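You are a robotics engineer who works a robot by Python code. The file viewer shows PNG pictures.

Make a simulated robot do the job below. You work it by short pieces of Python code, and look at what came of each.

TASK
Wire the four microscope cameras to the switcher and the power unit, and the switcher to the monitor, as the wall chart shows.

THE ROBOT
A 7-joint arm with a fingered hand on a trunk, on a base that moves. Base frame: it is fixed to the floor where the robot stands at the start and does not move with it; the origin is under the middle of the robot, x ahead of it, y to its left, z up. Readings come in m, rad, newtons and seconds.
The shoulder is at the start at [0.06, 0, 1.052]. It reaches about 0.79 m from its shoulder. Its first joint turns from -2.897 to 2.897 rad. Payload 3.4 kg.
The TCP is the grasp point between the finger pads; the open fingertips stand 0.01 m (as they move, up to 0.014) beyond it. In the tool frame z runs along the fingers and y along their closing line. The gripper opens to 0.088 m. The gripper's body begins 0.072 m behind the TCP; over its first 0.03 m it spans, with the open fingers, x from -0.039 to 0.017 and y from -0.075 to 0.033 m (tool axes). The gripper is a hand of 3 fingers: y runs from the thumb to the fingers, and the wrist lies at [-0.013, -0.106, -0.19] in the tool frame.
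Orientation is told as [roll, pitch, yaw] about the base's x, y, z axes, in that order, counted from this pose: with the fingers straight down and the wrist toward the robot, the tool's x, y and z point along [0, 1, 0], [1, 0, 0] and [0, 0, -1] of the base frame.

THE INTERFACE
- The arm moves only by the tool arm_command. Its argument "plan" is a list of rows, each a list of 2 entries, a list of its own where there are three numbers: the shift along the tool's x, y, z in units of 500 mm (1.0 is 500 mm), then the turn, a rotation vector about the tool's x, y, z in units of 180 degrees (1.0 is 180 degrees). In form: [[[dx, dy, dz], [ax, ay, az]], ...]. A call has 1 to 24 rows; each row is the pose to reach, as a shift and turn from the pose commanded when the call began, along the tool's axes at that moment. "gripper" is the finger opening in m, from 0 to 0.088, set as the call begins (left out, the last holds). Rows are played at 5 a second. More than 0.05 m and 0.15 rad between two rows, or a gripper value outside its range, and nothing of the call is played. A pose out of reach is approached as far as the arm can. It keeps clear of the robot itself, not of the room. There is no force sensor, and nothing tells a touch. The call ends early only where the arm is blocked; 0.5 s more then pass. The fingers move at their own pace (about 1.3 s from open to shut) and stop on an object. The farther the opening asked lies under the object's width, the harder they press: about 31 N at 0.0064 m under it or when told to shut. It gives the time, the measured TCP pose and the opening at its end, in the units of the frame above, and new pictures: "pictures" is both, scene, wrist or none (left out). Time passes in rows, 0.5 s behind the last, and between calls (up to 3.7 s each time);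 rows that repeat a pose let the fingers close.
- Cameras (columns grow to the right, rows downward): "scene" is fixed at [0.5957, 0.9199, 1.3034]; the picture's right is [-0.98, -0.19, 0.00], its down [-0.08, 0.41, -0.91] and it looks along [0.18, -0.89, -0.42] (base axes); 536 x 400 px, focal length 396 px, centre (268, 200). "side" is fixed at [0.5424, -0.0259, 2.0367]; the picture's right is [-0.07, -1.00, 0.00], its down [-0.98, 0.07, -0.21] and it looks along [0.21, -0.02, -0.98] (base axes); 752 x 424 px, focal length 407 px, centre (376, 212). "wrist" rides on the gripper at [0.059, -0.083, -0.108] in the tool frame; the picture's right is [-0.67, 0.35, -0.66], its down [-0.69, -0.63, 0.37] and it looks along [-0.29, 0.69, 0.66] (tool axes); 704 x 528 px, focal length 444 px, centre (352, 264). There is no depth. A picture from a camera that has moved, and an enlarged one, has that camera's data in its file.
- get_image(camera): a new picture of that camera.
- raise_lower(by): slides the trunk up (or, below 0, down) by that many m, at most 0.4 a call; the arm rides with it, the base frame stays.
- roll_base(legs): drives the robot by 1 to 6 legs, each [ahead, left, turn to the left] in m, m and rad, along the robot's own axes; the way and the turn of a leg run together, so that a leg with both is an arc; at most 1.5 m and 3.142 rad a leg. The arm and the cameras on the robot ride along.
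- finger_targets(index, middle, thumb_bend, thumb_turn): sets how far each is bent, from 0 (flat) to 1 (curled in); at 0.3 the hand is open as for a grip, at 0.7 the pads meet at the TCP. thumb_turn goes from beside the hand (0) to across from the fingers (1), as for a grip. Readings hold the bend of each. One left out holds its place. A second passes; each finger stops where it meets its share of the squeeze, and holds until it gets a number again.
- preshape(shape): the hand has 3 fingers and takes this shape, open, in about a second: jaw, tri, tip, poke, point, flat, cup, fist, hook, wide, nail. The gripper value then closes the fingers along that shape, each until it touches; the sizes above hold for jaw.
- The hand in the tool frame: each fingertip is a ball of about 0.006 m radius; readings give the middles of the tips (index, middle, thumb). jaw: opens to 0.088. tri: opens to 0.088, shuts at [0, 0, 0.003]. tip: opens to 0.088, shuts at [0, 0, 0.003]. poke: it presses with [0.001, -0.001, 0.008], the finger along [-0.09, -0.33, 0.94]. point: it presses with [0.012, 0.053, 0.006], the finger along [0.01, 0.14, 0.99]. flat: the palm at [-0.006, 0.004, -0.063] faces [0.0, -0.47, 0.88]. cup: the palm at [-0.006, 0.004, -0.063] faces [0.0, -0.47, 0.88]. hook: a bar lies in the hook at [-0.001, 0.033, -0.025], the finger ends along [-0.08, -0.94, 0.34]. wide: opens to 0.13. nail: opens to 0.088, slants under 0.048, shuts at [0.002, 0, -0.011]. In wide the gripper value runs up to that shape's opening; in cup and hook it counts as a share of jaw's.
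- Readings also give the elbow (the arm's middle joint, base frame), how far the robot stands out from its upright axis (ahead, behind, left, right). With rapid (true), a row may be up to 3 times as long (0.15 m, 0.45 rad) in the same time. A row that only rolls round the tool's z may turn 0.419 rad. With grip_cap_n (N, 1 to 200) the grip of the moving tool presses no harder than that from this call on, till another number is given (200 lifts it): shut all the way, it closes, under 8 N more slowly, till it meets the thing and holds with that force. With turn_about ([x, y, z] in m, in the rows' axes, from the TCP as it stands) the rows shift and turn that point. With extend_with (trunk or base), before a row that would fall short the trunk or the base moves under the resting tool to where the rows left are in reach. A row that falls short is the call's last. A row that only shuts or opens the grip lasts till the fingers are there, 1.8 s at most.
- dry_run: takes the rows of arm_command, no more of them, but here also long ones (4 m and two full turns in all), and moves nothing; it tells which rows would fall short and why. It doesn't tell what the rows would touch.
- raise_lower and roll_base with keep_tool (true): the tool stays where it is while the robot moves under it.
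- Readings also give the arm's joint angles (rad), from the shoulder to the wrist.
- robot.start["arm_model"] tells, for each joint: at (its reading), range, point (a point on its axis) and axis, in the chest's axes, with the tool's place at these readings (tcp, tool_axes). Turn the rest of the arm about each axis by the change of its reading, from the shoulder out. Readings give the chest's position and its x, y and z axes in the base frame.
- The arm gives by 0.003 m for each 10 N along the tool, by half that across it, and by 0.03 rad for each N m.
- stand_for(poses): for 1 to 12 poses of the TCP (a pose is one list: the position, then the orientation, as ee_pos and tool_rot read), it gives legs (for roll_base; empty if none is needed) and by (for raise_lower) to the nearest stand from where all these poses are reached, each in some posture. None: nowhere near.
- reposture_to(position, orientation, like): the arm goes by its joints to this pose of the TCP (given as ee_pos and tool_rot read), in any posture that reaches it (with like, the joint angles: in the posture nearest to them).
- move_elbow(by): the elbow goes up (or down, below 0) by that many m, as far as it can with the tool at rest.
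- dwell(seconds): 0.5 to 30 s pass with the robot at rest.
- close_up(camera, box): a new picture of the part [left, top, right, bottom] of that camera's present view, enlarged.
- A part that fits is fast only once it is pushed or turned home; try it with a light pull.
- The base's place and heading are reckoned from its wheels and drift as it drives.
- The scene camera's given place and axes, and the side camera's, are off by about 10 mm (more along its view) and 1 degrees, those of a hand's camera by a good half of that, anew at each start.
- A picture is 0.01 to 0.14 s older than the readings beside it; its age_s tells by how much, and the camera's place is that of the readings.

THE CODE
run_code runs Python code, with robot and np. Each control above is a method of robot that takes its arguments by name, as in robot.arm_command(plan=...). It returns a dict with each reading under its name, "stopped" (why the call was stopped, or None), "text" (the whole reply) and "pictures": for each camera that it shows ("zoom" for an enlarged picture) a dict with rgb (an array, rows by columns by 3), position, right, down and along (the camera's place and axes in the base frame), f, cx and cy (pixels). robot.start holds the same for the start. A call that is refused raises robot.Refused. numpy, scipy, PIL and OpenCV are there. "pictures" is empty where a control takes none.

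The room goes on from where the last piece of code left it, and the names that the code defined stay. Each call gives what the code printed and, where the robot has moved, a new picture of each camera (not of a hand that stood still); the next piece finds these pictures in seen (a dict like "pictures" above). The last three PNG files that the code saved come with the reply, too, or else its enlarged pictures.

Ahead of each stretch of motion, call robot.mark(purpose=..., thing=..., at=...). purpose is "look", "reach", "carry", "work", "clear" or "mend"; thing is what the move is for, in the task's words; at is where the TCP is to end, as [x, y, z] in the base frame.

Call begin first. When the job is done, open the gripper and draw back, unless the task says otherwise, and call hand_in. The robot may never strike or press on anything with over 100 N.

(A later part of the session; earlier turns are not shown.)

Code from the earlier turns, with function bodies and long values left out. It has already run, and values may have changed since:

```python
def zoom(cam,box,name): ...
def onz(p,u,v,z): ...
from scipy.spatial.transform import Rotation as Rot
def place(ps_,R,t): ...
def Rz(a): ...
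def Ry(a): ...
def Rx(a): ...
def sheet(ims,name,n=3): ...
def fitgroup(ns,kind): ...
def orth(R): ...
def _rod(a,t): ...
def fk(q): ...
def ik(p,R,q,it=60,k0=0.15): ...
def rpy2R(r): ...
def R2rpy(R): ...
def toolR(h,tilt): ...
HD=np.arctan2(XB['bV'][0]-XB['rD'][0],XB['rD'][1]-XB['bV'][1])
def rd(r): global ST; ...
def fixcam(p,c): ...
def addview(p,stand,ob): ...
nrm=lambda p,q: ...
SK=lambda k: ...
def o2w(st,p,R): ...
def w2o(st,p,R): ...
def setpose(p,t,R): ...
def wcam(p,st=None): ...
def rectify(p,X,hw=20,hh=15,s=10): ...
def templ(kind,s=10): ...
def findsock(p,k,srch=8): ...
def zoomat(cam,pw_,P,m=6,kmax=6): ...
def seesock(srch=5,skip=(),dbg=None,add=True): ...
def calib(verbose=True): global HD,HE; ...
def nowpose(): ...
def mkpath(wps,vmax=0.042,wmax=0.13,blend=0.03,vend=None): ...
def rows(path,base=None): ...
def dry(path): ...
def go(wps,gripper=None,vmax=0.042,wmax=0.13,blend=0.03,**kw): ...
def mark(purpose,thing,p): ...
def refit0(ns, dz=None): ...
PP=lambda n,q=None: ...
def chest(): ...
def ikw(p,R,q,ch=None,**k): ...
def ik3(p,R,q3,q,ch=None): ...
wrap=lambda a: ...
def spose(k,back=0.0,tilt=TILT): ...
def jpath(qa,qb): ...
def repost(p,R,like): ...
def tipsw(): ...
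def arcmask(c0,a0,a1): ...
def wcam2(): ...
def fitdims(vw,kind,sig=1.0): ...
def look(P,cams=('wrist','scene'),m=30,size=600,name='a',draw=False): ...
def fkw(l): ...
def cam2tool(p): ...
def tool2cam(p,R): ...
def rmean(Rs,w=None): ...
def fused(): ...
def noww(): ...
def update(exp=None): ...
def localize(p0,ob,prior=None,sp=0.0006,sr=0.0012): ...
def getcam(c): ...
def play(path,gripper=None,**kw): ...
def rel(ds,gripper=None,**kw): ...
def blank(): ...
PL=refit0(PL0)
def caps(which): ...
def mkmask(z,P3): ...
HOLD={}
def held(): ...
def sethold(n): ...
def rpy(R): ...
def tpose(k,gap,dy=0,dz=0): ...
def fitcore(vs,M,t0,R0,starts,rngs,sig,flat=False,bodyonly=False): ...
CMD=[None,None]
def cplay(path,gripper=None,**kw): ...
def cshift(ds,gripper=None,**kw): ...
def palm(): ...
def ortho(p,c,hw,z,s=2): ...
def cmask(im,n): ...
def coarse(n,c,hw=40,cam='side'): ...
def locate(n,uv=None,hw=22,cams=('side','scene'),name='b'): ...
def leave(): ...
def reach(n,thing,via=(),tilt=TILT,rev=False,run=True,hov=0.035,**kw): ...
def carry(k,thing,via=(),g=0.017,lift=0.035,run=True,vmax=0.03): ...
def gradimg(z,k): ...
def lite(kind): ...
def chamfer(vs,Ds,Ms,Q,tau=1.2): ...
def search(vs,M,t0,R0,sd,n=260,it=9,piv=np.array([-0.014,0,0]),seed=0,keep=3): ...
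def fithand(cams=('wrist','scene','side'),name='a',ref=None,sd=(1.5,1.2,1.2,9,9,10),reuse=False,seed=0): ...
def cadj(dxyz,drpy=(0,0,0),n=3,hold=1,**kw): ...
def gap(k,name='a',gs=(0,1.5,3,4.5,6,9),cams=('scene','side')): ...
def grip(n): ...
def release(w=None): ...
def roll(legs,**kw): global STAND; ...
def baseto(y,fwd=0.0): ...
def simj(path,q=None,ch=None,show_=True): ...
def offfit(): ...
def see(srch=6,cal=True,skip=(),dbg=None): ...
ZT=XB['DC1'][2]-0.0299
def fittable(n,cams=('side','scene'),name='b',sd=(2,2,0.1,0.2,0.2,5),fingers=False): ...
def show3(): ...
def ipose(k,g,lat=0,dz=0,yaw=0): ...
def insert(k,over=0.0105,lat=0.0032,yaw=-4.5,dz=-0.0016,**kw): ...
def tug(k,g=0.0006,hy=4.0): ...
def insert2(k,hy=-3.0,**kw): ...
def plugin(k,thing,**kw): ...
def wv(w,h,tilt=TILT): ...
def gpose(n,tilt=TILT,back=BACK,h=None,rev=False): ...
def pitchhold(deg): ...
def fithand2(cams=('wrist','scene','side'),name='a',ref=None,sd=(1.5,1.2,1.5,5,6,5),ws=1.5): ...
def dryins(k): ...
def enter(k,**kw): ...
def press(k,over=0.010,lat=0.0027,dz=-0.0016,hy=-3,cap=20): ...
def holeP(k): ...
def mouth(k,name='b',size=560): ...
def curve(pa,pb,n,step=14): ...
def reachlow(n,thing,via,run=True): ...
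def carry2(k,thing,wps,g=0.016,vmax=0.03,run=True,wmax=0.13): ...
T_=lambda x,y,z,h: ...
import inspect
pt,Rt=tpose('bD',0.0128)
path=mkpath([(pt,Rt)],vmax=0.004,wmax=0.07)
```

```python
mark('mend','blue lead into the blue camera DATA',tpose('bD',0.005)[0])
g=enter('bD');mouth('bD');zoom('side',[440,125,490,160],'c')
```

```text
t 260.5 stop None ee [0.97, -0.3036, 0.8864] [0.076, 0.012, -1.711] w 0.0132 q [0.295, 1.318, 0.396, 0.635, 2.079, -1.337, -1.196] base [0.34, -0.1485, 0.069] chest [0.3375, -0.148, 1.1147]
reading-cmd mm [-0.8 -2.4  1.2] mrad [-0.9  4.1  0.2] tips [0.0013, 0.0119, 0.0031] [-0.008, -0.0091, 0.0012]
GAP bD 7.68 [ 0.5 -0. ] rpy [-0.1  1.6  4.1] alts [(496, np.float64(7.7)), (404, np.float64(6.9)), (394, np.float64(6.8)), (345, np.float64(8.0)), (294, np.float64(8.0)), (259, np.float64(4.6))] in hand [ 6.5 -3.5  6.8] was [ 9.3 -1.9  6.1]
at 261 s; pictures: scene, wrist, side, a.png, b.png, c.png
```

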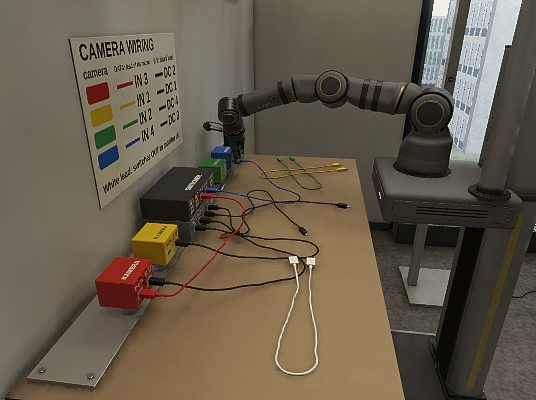

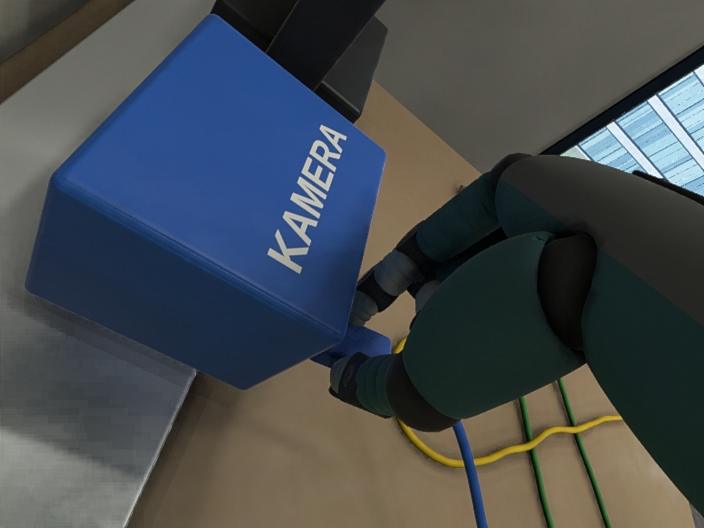

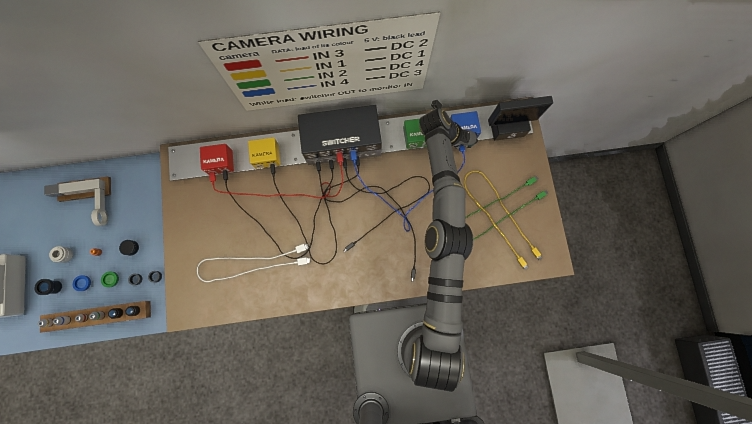

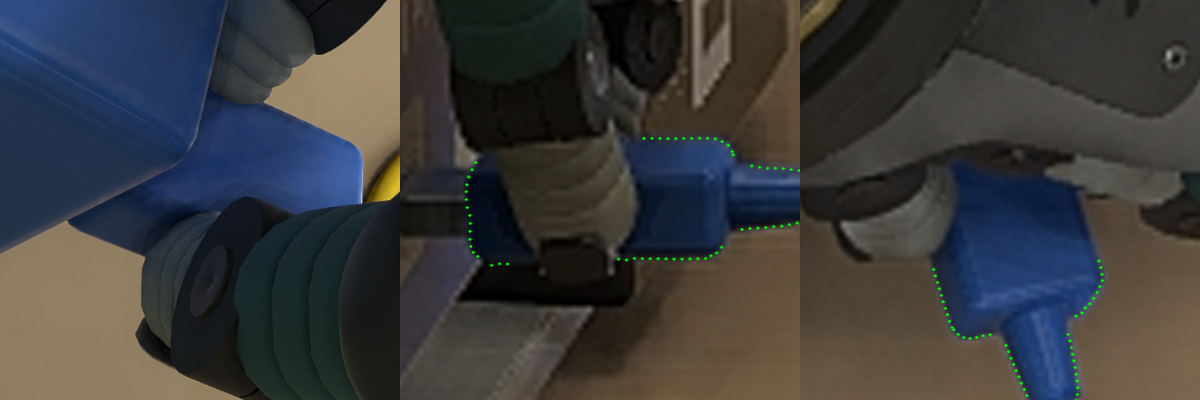

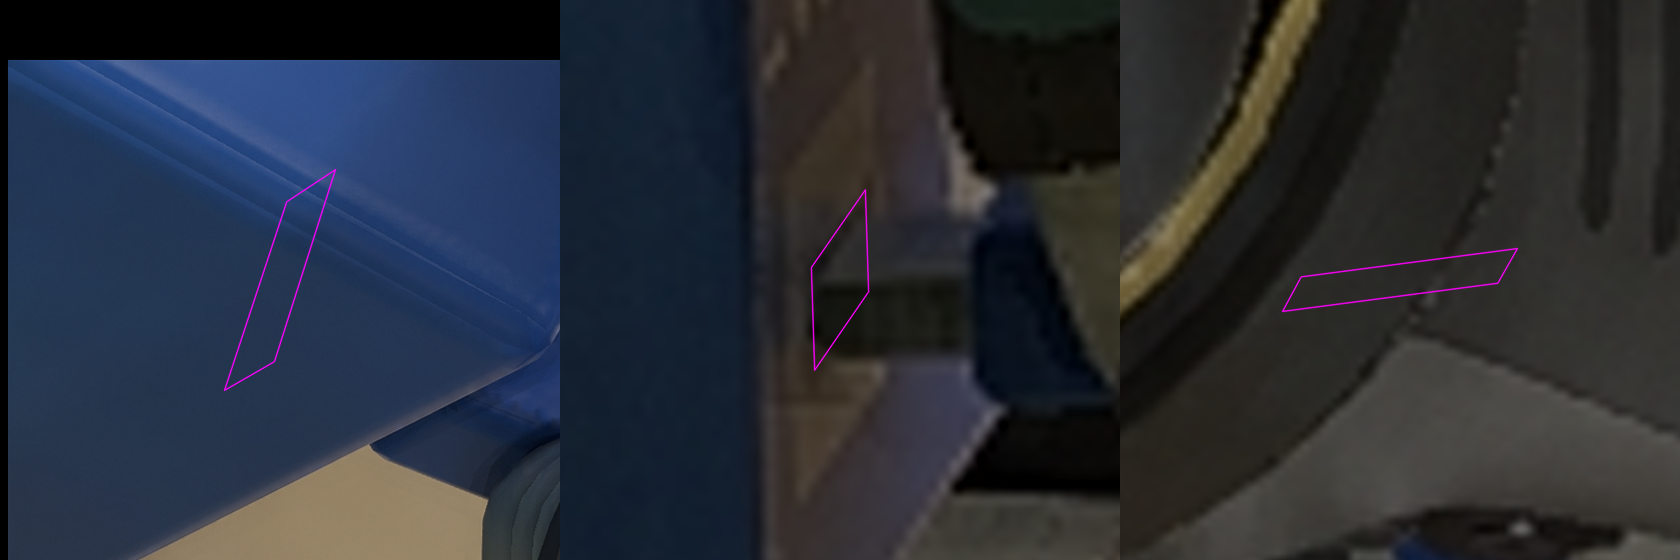

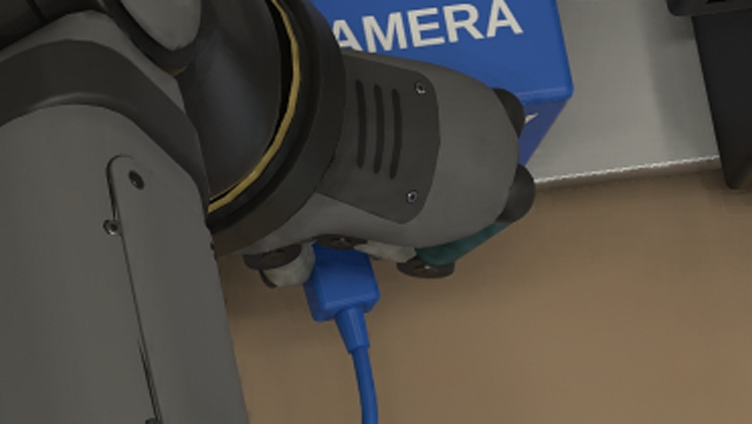

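```python
def pivot(dxyz,pitch,yaw=0,n=5,c=(-0.002,0,0.0025),first=0.7,**kw):
    c0=CMD[0]+CMD[1]@np.array(c);path=[]
    for i in range(n+1):
        s=i/n;u=first+(1-first)*s;Q=Rz(np.radians(yaw*u))@Rot.from_rotvec(Rz(HD)@[0,np.radians(-pitch*s),0]).as_matrix()
        path.append((c0+Q@(CMD[0]-c0)+Rz(HD)@np.array(dxyz)/1000*u,Q@CMD[1]))
    return cplay(path,**kw)
pivot([2.5,1.5,-0.6],24,-1);update();g=gap('bD',gs=(3,5,7,9.3));mouth('bD')
```

```text
t 262.6 stop None ee [0.9721, -0.3011, 0.8871] [0.486, 0.096, -1.706] w 0.0083 q [0.377, 0.984, 0.297, 1.325, 1.862, -0.815, -0.52] base [0.3401, -0.1484, 0.069] chest [0.3377, -0.1478, 1.1147]
reading-cmd mm [-0.5 -1.1  1.3] mrad [-3.5  3.8  1.1] tips [0.0005, 0.0076, 0.0023] [-0.012, -0.0058, -0.0005]
GAP bD 2.34 [-0.1  0.1] rpy [-0.3  2.6  1.9] alts [(103, np.float64(2.3)), (91, np.float64(2.3)), (85, np.float64(7.1)), (84, np.float64(7.1)), (82, np.float64(2.5)), (82, np.float64(5.4))] in hand [ 7.1 -0.8 11. ] was [ 9.3 -1.9  6.1]
at 266 s; pictures: scene, wrist, side, a.png, b.png
```

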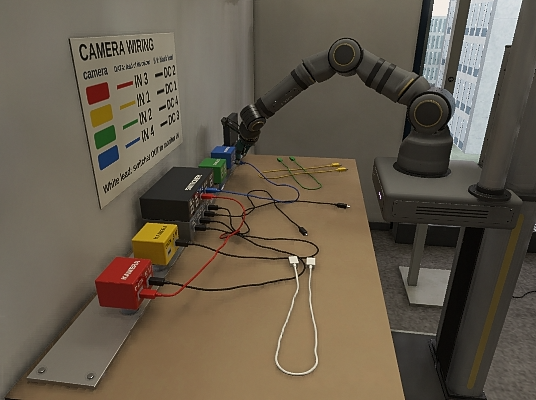

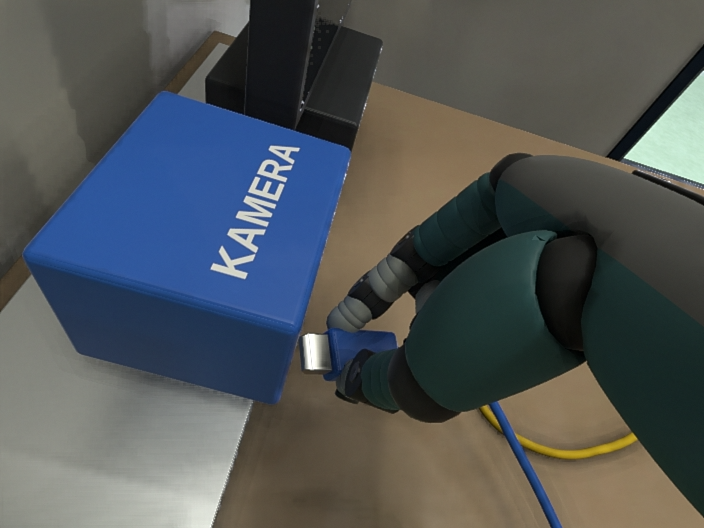

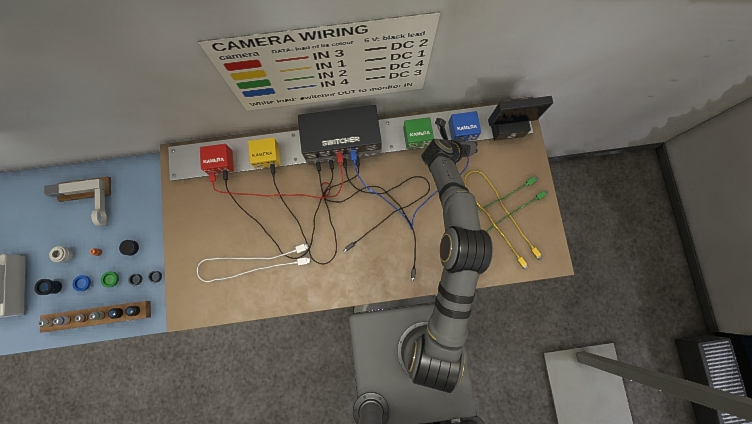

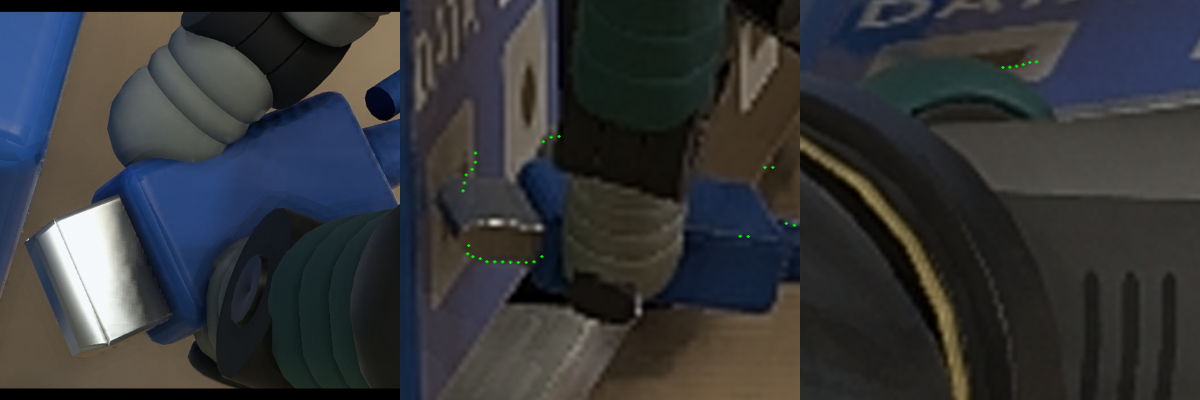

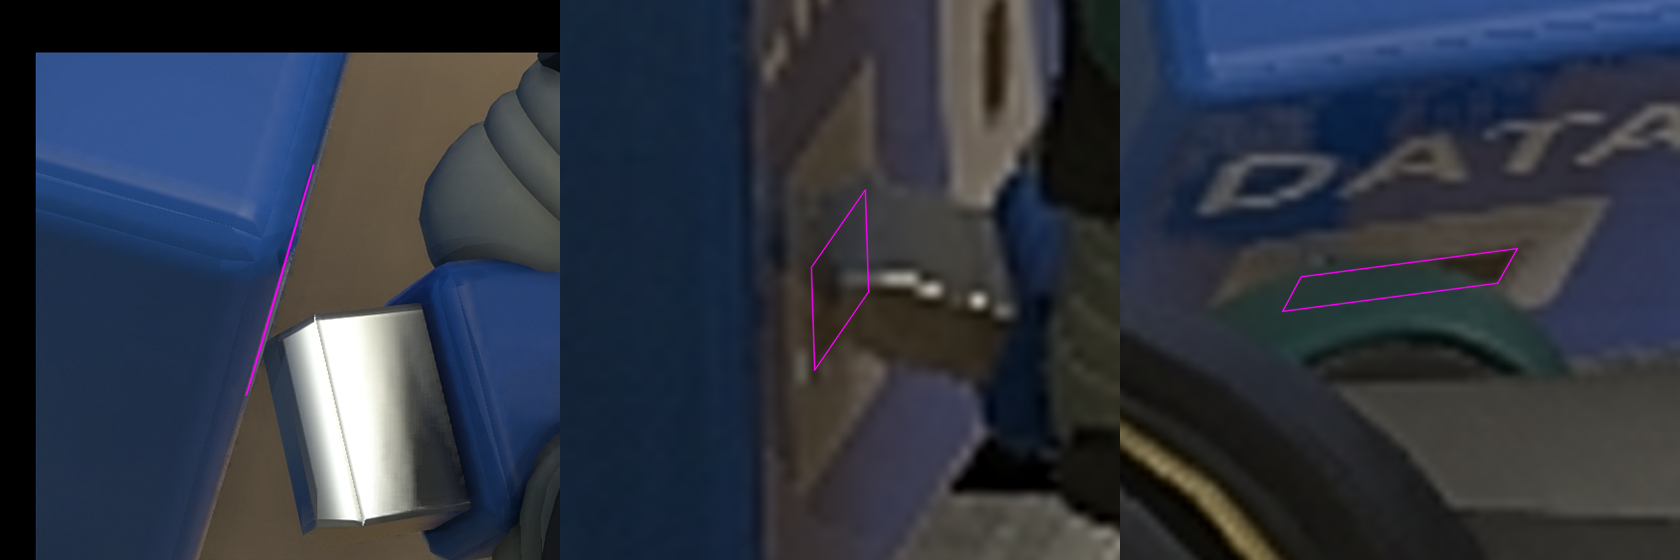

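```python
p,R=noww();Rp=Rz(HD+np.radians(33))@Ry(np.radians(-12));HOLD['R']=R.T@Rp;HOLD['t']=np.array([0.002,-0.004,0.007])
see();fithand2(ref='bD',sd=(3,3,3,10,12,10))
ps=fixcam(zoom('side',[400,110,520,230],'c'),'s')
print(np.array([onz(fixcam(getcam('side'),'s'),u,v,ZT+.002) for u,v in [(470,172),(464,180),(430,183),(450,147),(455,175)]]).round(3))
```

```text
scores [(462, [-9.0, -4.0, -10.0]), (426, [-11.0, -5.0, -9.0])]
fit dx [-0.63  4.71 -2.55 -9.18 -4.49 -9.49] sd [0.26 0.15 0.36 1.59 0.51 0.29] med [('wrist', 147, 0.04)]
scores [679, 674, 669] hand shift [ 0.65 -0.42 -0.26] med [('wrist', 143, 0.05), ('scene', 65, 0.2), ('side', 5, 0.24)]
in hand [-0.6 -5.2  7.3] plug rpy [ -3.3 -16.7  23.3]
front rel socket (in,left,up) mm [-9.14  5.41  0.05] tip [-0.96  8.93  2.73]
[[ 0.888 -0.342  0.821]
 [ 0.864 -0.32   0.821]
 [ 0.862 -0.215  0.821]
 [ 0.974 -0.289  0.821]
 [ 0.882 -0.295  0.821]]
at 267 s; pictures: a.png, c.png
```

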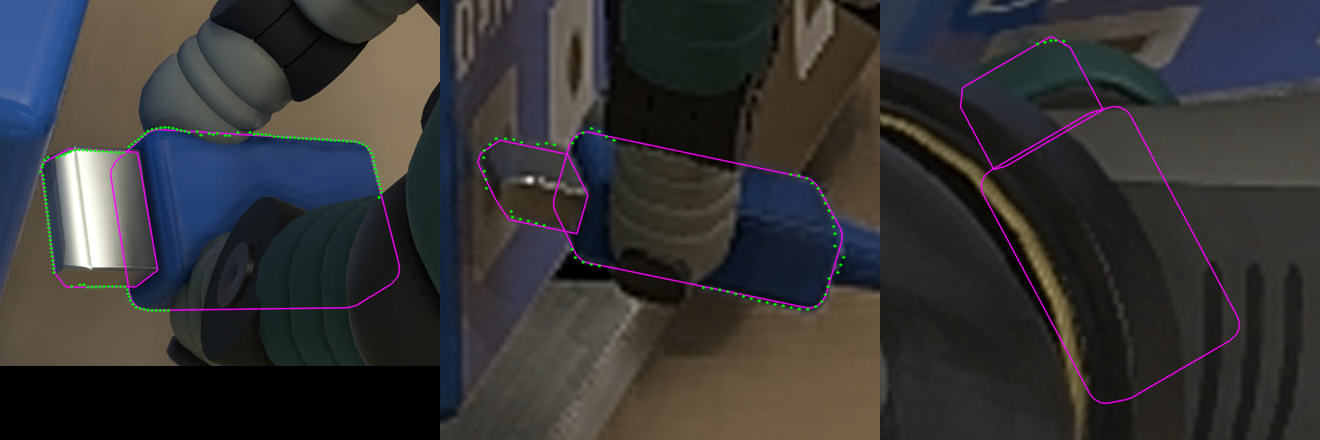

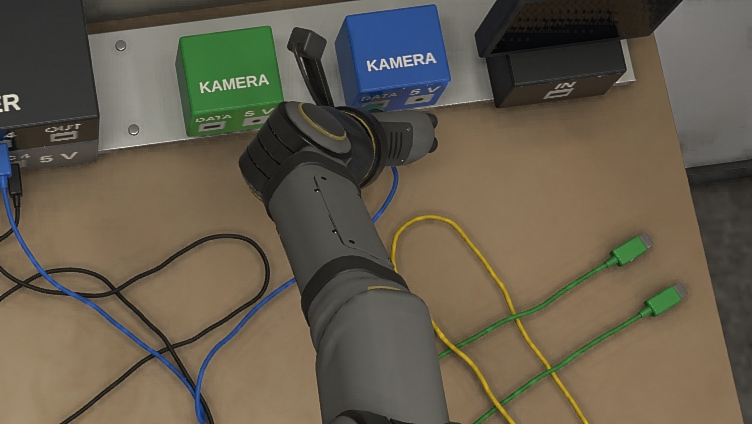

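```python
p,R=noww();print(p,rpy(R))
tgt=np.array([0.932,-0.290,0.8305])
mark('mend','blue lead: lay the plug down to grip it anew',tgt)
path=mkpath([(p+[-0.016,0.003,-0.004],R),(tgt+[0.002,0,0.012],R)],vmax=0.016,blend=0.01)+[(tgt+[0,0,0.004],R),(tgt,R)]
print(len(path),dry(path)[:40]);play(path,gripper=0.0,grip_cap_n=12)
zoom('scene',[222,150,272,188],'b')
```

```text
[ 0.9598 -0.3083  0.8867] [-173.8  -27.7  -14.8]
8 every row is in reach
fingertips at the 
t 269.2 stop None ee [0.9448, -0.2839, 0.8327] [0.49, 0.097, -1.703] w 0.0011 q [0.297, 1.026, 0.201, 1.447, 1.756, -0.731, -0.281] base [0.34, -0.1485, 0.069] chest [0.3375, -0.1476, 1.1148]
reading-expected mm [ 1.1 -0.2  1.9] mrad [ 1.  -3.3  0. ]
at 269 s; pictures: scene, wrist, side, b.png
```

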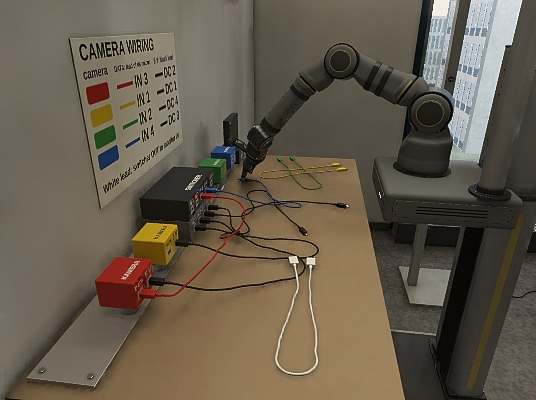

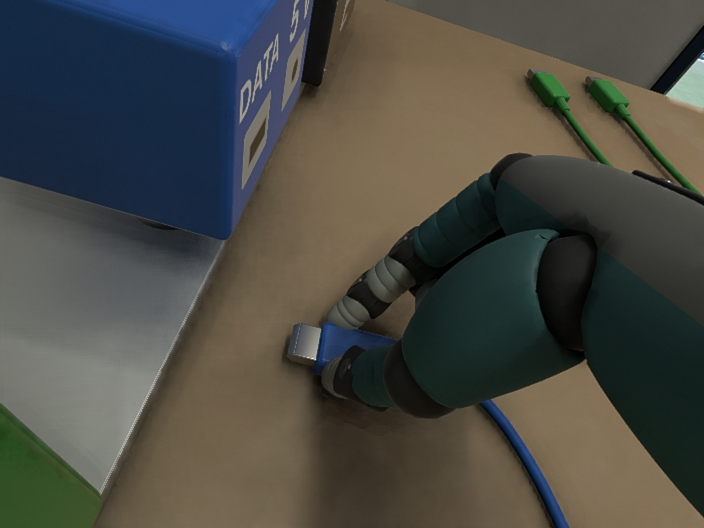

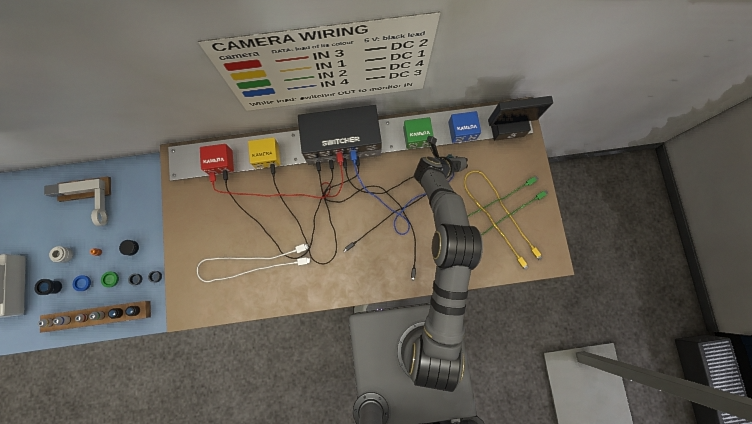

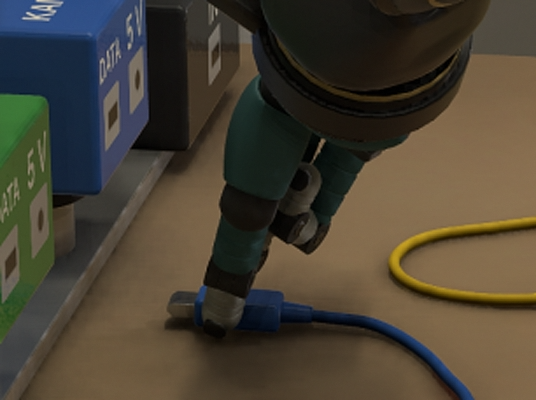

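```python
CMD[0],CMD[1]=tgt,R
cplay([(tgt+[0,0,-0.001],R)],gripper=0.029);update();see()
p,R=noww();PL['U1']=np.array([p[0]+0.005,p[1]+0.002,ZT+0.005,0.1])
fittable('U1',cams=('wrist','scene'),sd=(3,3,0.1,0.2,0.2,10),fingers=True);print(PL['U1'],np.degrees(PL['U1'][3]))
```

```text
t 270.1 stop None ee [0.9438, -0.284, 0.831] [0.489, 0.095, -1.705] w 0.0115 q [0.297, 1.026, 0.199, 1.452, 1.752, -0.73, -0.278] base [0.34, -0.1485, 0.069] chest [0.339, -0.1475, 1.1138]
reading-cmd mm [-0.3 -0.3  1.5] mrad [-0.6 -2.3 -0.4] tips [0.0017, 0.0123, 0.0035] [-0.0066, -0.0133, 0.002]
bD(0.7,-0.5|0.95,1.17)
OFF [ -8.9  -5.1 -12.7] chi2 1/6
loc d [ 0.35  1.04 -1.12 -0.14  0.29  0.22] chi2 3.9/2
scores [(737, [0.0, 0.0, -18.0]), (731, [-0.0, 0.0, -18.0]), (139, [0.0, 0.0, -1.0])]
fit dx [  3.26   2.67  -0.12   0.05   0.03 -18.28] sd [0.04 0.1  0.15 0.31 0.26 0.17] med [('wrist', 138, 0.04), ('scene', 69, 0.19)]
U1 [ 0.9398 -0.2884  0.8234 -0.219 ] heading -12.5 [  0.    0.  -16.1]
[ 0.9398 -0.2884  0.8234 -0.219 ] -12.546995566340538
at 270 s; pictures: scene, wrist, side, b.png
```

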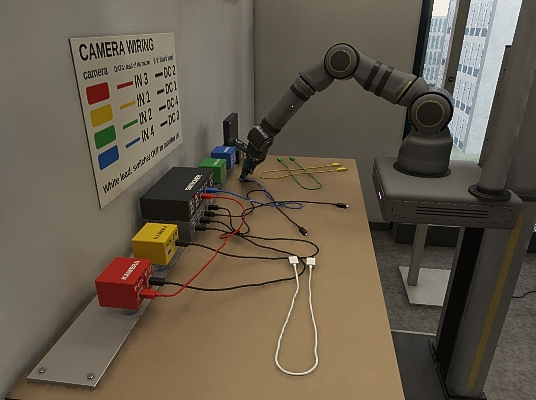

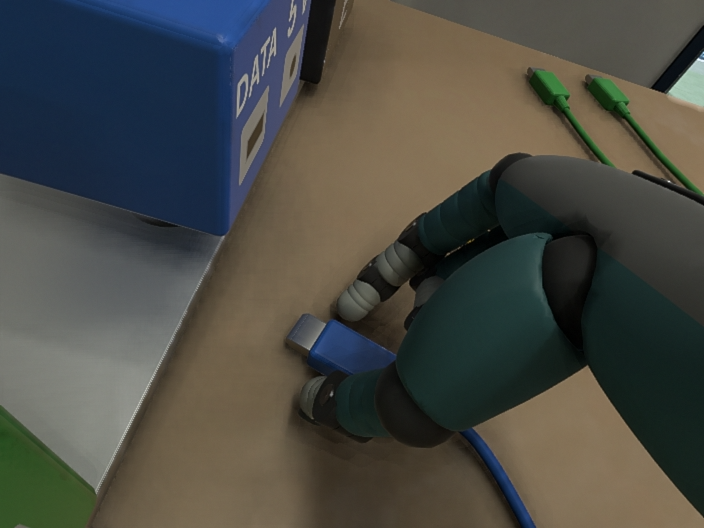

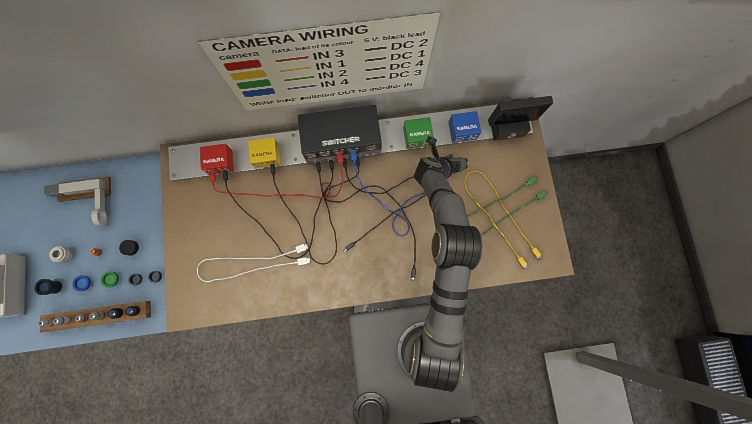

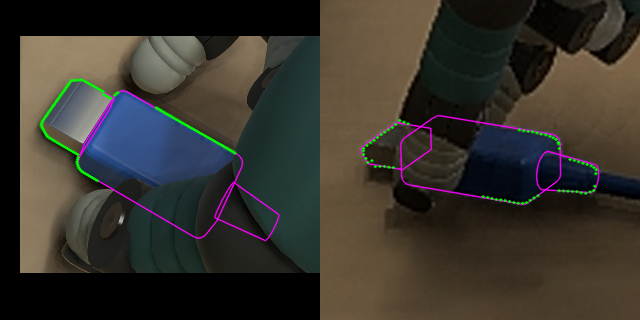

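```python
T2=np.radians(35);pg,Rg=gpose('U1',T2,back=0.0185);p,R=noww();print(p,pg)
path=mkpath([((p+pg)/2+[0,0,0.0015],rmean([R,Rg],[.5,.5])),(pg,Rg)],vmax=0.006,wmax=0.06,blend=0.004);print(len(path),dry(path)[:30])
mark('mend','blue lead: grip the plug anew',pg);play(path,gripper=0.029,grip_cap_n=18);see()
fittable('U1',cams=('wrist','scene'),sd=(2,2,0.1,0.2,0.2,6),fingers=True);print(noww()[0]-gpose('U1',T2,back=0.0185)[0],tipsw())
```

```text
[ 0.9321 -0.289   0.8299] [ 0.9194 -0.2854  0.8273]
5 every row is in reach
fingerti
t 271.8 stop None ee [0.9322, -0.2812, 0.8293] [0.617, 0.001, -1.778] w 0.0301 q [0.169, 1.035, 0.103, 1.532, 1.6, -0.806, 0.072] base [0.3401, -0.1485, 0.069] chest [0.3389, -0.1474, 1.1139]
reading-expected mm [ 0.5 -1.8  1.9] mrad [-0.4 -4.4 -0.9]
bD(1.2,1.1|0.94,1.19) bV(1.4,1.0|0.95,1.17)
OFF [ -8.4  -4.9 -14. ] chi2 2/10
loc d [ 0.2   0.81 -0.05 -0.8   0.02  0.01] chi2 1.7/4
scores [(996, [-0.0, 0.0, -0.0]), (996, [-0.0, 0.0, -0.0]), (990, [-0.0, 0.0, -1.0])]
fit dx [-0.05  0.43  0.02 -0.23  0.29 -0.5 ] sd [0.05 0.07 0.1  0.66 0.44 0.3 ] med [('wrist', 202, 0.04), ('scene', 54, 0.2)]
U1 [ 0.9398 -0.2881  0.8235 -0.2278] heading -13.1 [ -0.2   0.3 -16.6]
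[ 0.0009 -0.0013  0.0019] [[ 0.9176 -0.3065  0.8259]
 [ 0.893  -0.2767  0.858 ]
 [ 0.9278 -0.2649  0.8279]]
at 272 s; pictures: scene, wrist, side, b.png
```

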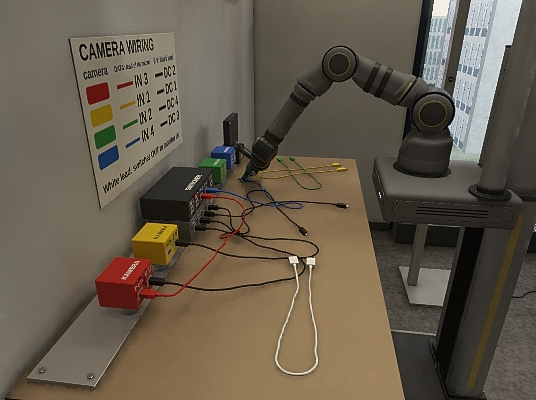

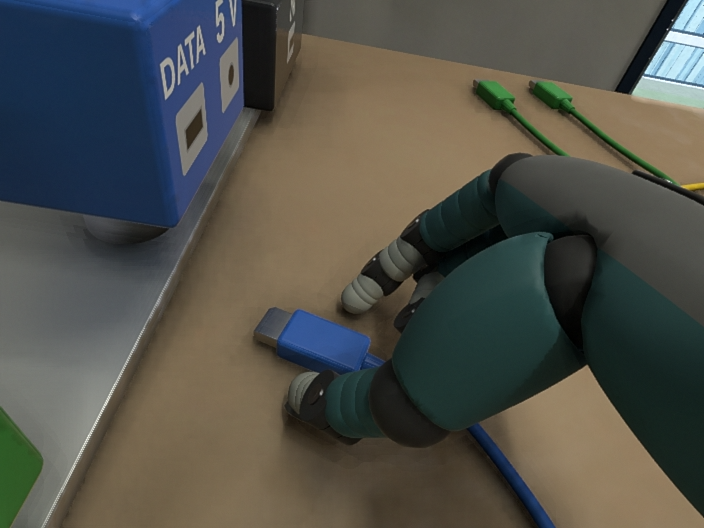

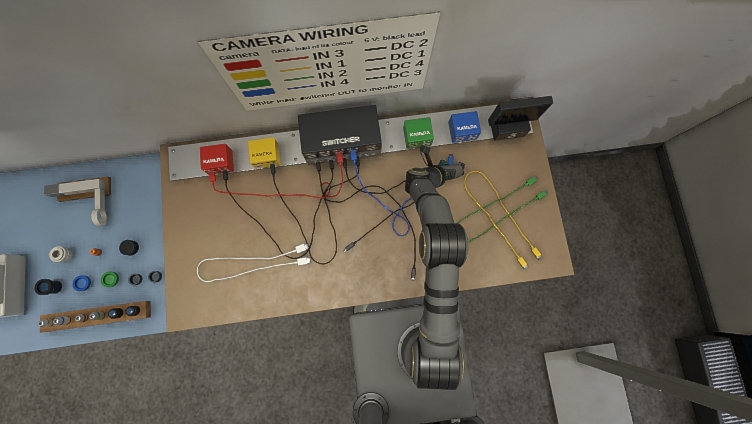

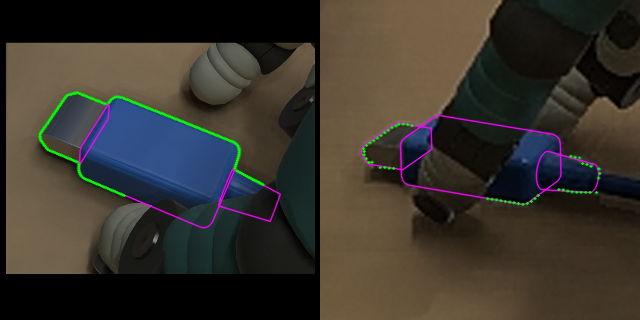

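```python
grip('U1');HOLD['R']=toolR(0,T2).T;HOLD['t']=np.array([0.0185*np.cos(T2)-0.001,-0.001,0.0185*np.sin(T2)+0.0045])
p,R=noww();pt,Rt=tpose('bD',0.016)
path=mkpath([(p+[0.001,-0.004,0.03],rmean([R,Rt],[.6,.4])),(pt+Rz(HD)@[-0.007,0,-0.002],Rt),(pt,Rt)],vmax=0.018,blend=0.012);print(len(path),dry(path)[:30])
mark('carry','blue lead to the blue camera DATA',tpose('bD',0)[0]);play(path);see();fithand2(ref='bD',sd=(1.5,1.5,1.5,7,12,8))
```

```text
t 273.1 stop None ee [0.9319, -0.2819, 0.8307] [0.615, 0.001, -1.78] w 0.0085 q [0.171, 1.033, 0.103, 1.536, 1.602, -0.806, 0.072] base [0.34, -0.1485, 0.069] chest [0.3386, -0.1474, 1.1139]
reading-expected mm [-0.5 -1.6  1.2] mrad [ 1.3  0.3 -2.1]
tips [[-0.0006, 0.011, 0.0039], [-0.0068, -0.0033, -0.0402], [0.0009, -0.0123, 0.0028]] [12.  -1.  16.8]
6 every row is in reach
fingerti
t 274.8 stop None ee [0.9486, -0.3021, 0.8803] [0.61, 0.004, -1.492] w 0.0102 q [0.258, 0.852, 0.051, 1.66, 1.382, -0.534, -0.026] base [0.34, -0.1485, 0.069] chest [0.3394, -0.1475, 1.1139]
reading-expected mm [ 0.8  1.8 -3.9] mrad [4.5 2.  2.7]
bD(-2.5,-5.2|0.96,1.07) bV(-4.0,-5.3|0.97,1.06)
OFF [ -8.6  -4.6 -14.4] chi2 8/14
loc d [-0.26  0.37 -0.45  0.15  0.08 -0.19] chi2 0.7/4
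scores [(656, [-1.0, -2.0, -0.0]), (642, [-0.0, -2.0, 0.0])]
fit dx [-0.74 -0.13 -1.23 -1.63 -0.96 -0.83] sd [0.08 0.14 0.2  0.86 0.6  0.38] med [('wrist', 175, 0.02)]
scores [1124, 1123, 1123] hand shift [ 0.22 -0.02 -0.1 ] med [('wrist', 176, 0.02), ('scene', 58, 0.18), ('side', 56, 0.1)]
in hand [13.1 -0.9 15.1] plug rpy [ 0.  -0.9 -0.8]
front rel socket (in,left,up) mm [-16.45   2.31  -5.07] tip [-7.15  2.18 -4.93]
at 276 s; pictures: scene, wrist, side, a.png
```

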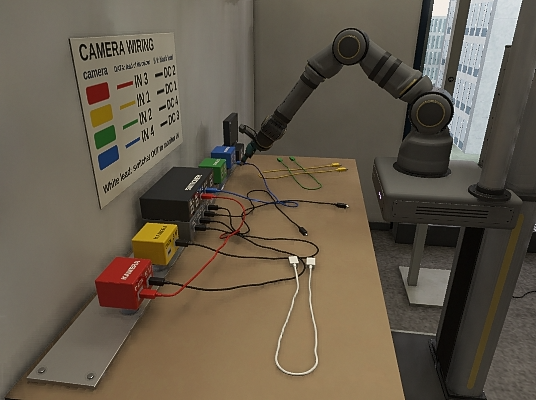

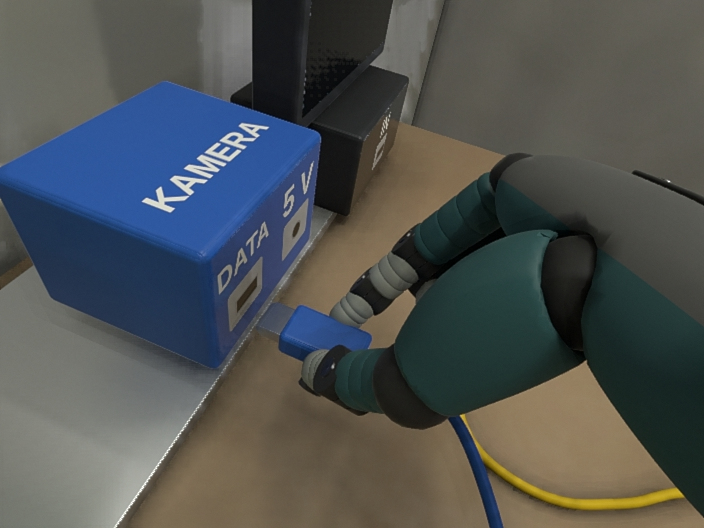

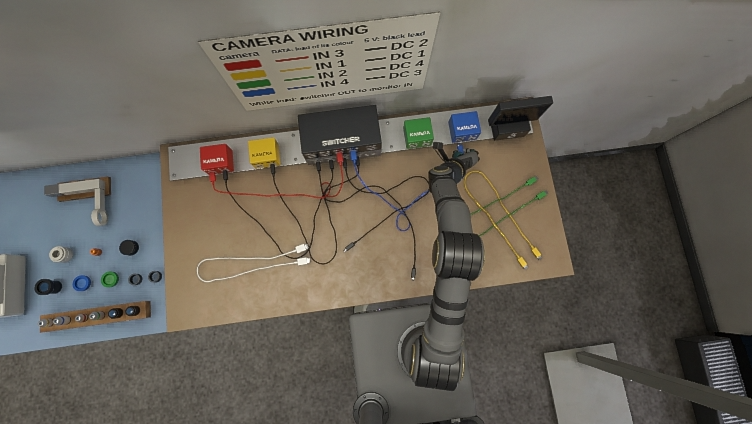

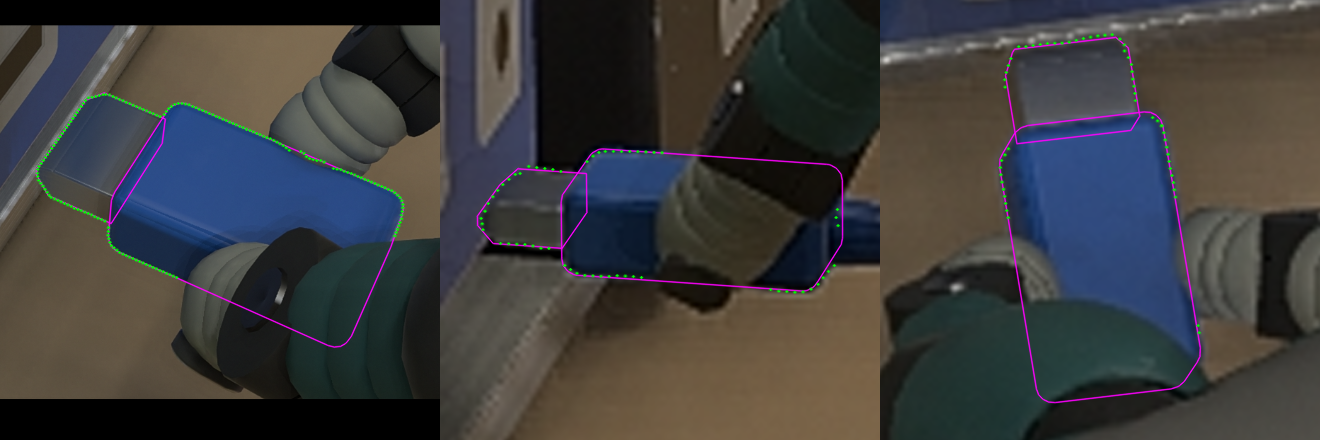

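```python
mark('work','blue lead into the blue camera DATA',tpose('bD',0)[0])
g=enter('bD');mouth('bD')
```

```text
t 277.6 stop None ee [0.9598, -0.3045, 0.8877] [0.596, 0.001, -1.481] w 0.0098 q [0.267, 0.864, 0.061, 1.6, 1.466, -0.527, -0.148] base [0.34, -0.1485, 0.069] chest [0.3389, -0.1476, 1.1139]
reading-cmd mm [-2.  -0.6  2. ] mrad [-2.9 -1.9 -2.6] tips [0.0012, 0.0107, 0.0043] [-0.0003, -0.0115, 0.0024]
GAP bD 7.41 [ 0. -0.] rpy [-0.3  2.1  0. ] alts [(423, np.float64(7.4)), (406, np.float64(6.9)), (345, np.float64(6.9)), (339, np.float64(8.3)), (307, np.float64(7.5)), (280, np.float64(5.3))] in hand [11.4 -1.6 16. ] was [13.1 -0.9 15.1]
at 278 s; pictures: scene, wrist, side, a.png, b.png
```

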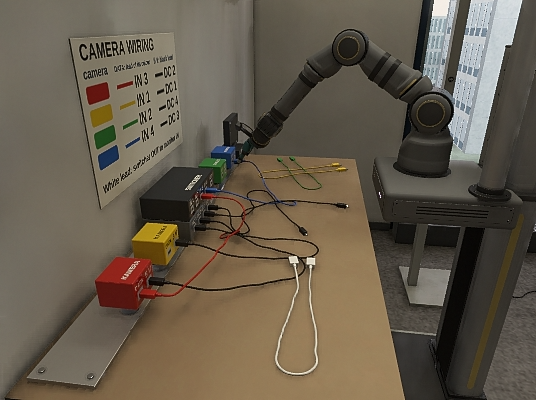

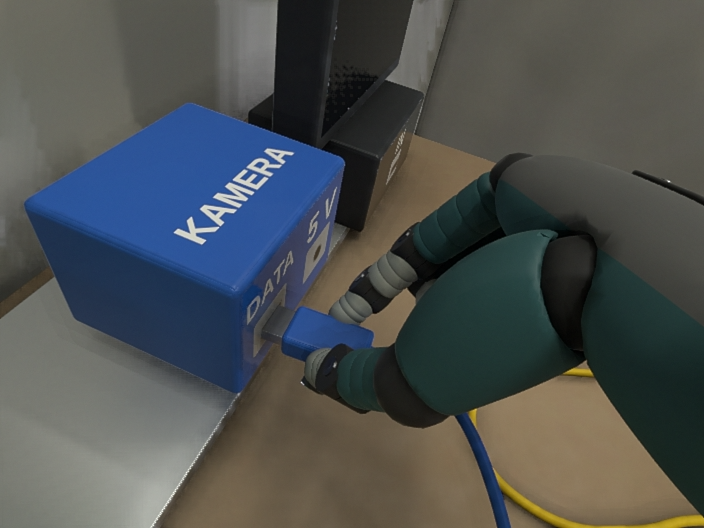

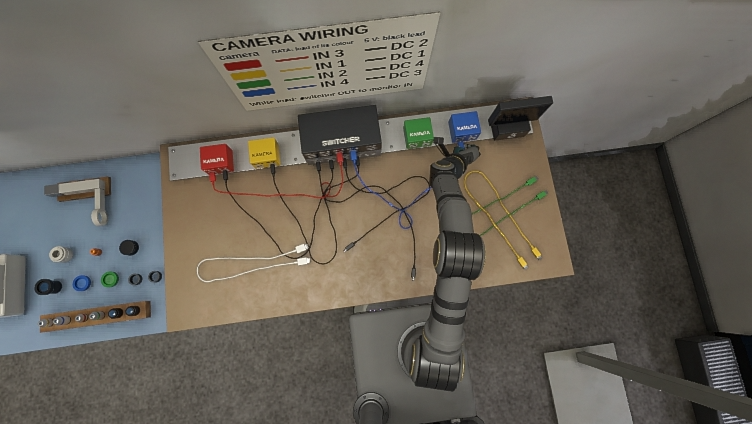

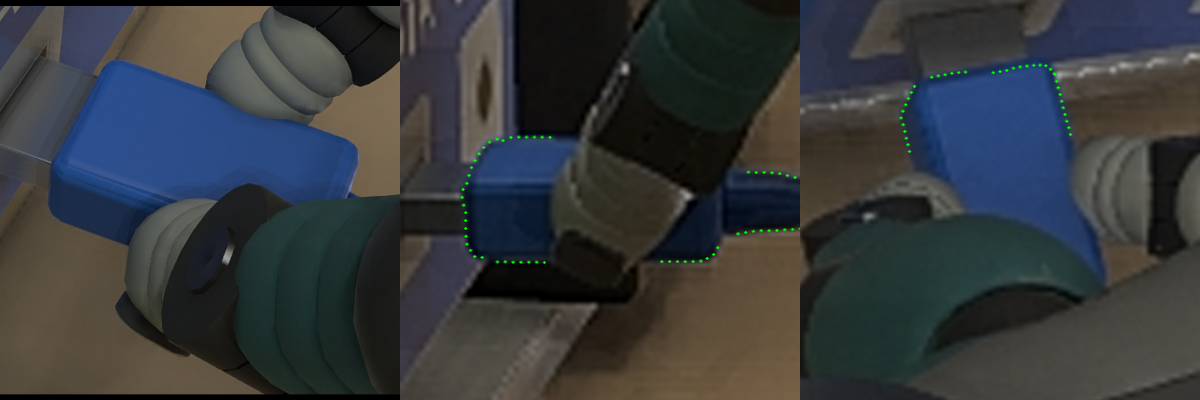

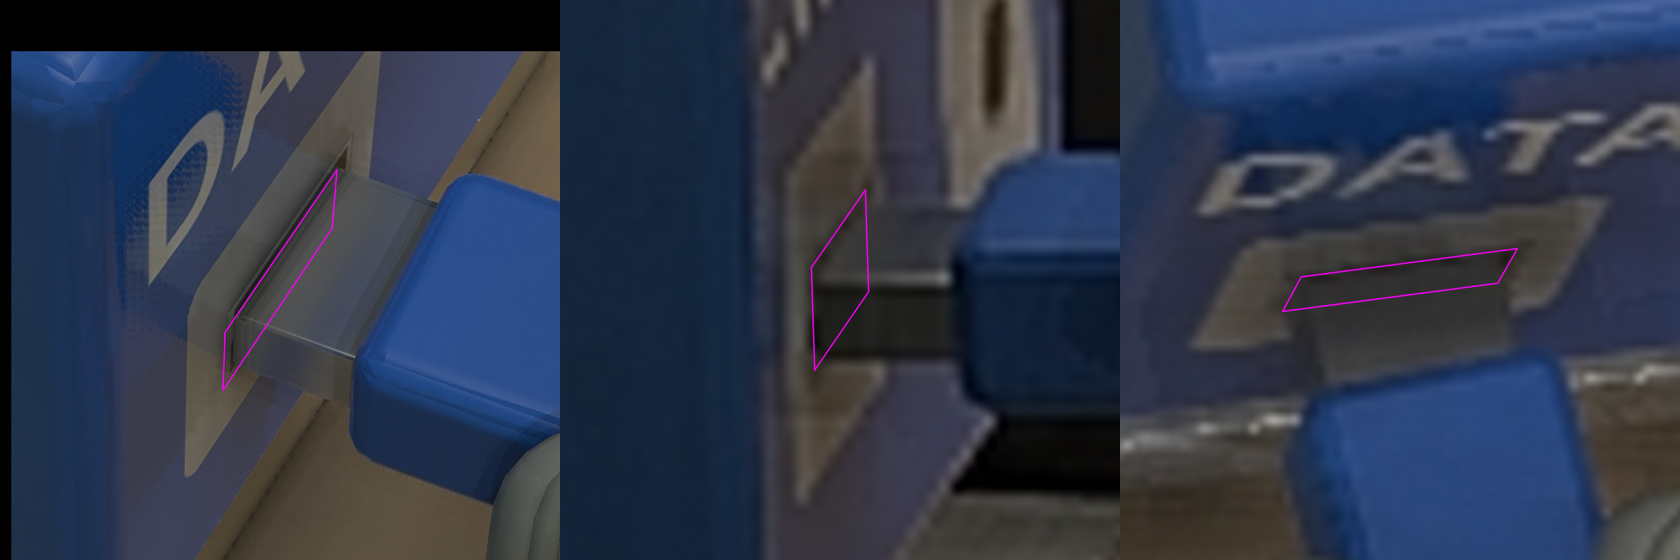

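```python
press('bD',over=0.0105,dz=-0.003)
```

```text
t 279.2 stop None ee [0.9693, -0.3026, 0.8851] [0.591, -0.003, -1.548] w 0.008 q [0.258, 0.922, 0.093, 1.501, 1.592, -0.611, -0.236] base [0.3399, -0.1485, 0.069] chest [0.3371, -0.1473, 1.1163]
reading-cmd mm [-6.8 -2.1  3.2] mrad [-6.1  4.4 -1.5] tips [0.0004, 0.0114, 0.0044] [-0.0017, -0.0097, 0.0018]
GAP bD 0.11 [ 0.1 -0.2] rpy [ 1.9 -4.4  0.2] alts [(305, np.float64(0.1)), (285, np.float64(1.0)), (258, np.float64(0.7)), (248, np.float64(0.9)), (189, np.float64(0.3)), (185, np.float64(0.3))] in hand [ 9.7 -1.4 13.3] was [13.1 -0.9 15.1]
t 280.6 stop None ee [0.967, -0.3034, 0.8864] [0.591, 0.0, -1.422] w 0.0075 q [0.276, 0.869, 0.054, 1.592, 1.422, -0.48, -0.157] base [0.3402, -0.1484, 0.069] chest [0.3383, -0.1475, 1.1153]
reading-cmd mm [ 0.5 -0.   0.2] mrad [-3.7  2.7  1.9] tips [0.0004, 0.0114, 0.0044] [0.0023, -0.0109, 0.0012]
GAP bD 0.18 [0.3 0. ] rpy [ 1.8  0.  -0. ] alts [(392, np.float64(0.2)), (379, np.float64(0.6)), (377, np.float64(0.4)), (372, np.float64(0.6)), (328, np.float64(0.3)), (312, np.float64(0.2))] in hand [13.  -0.4 15.2] was [13.1 -0.9 15.1]
DONE bD
at 281 s; pictures: scene, wrist, side, a.png
```

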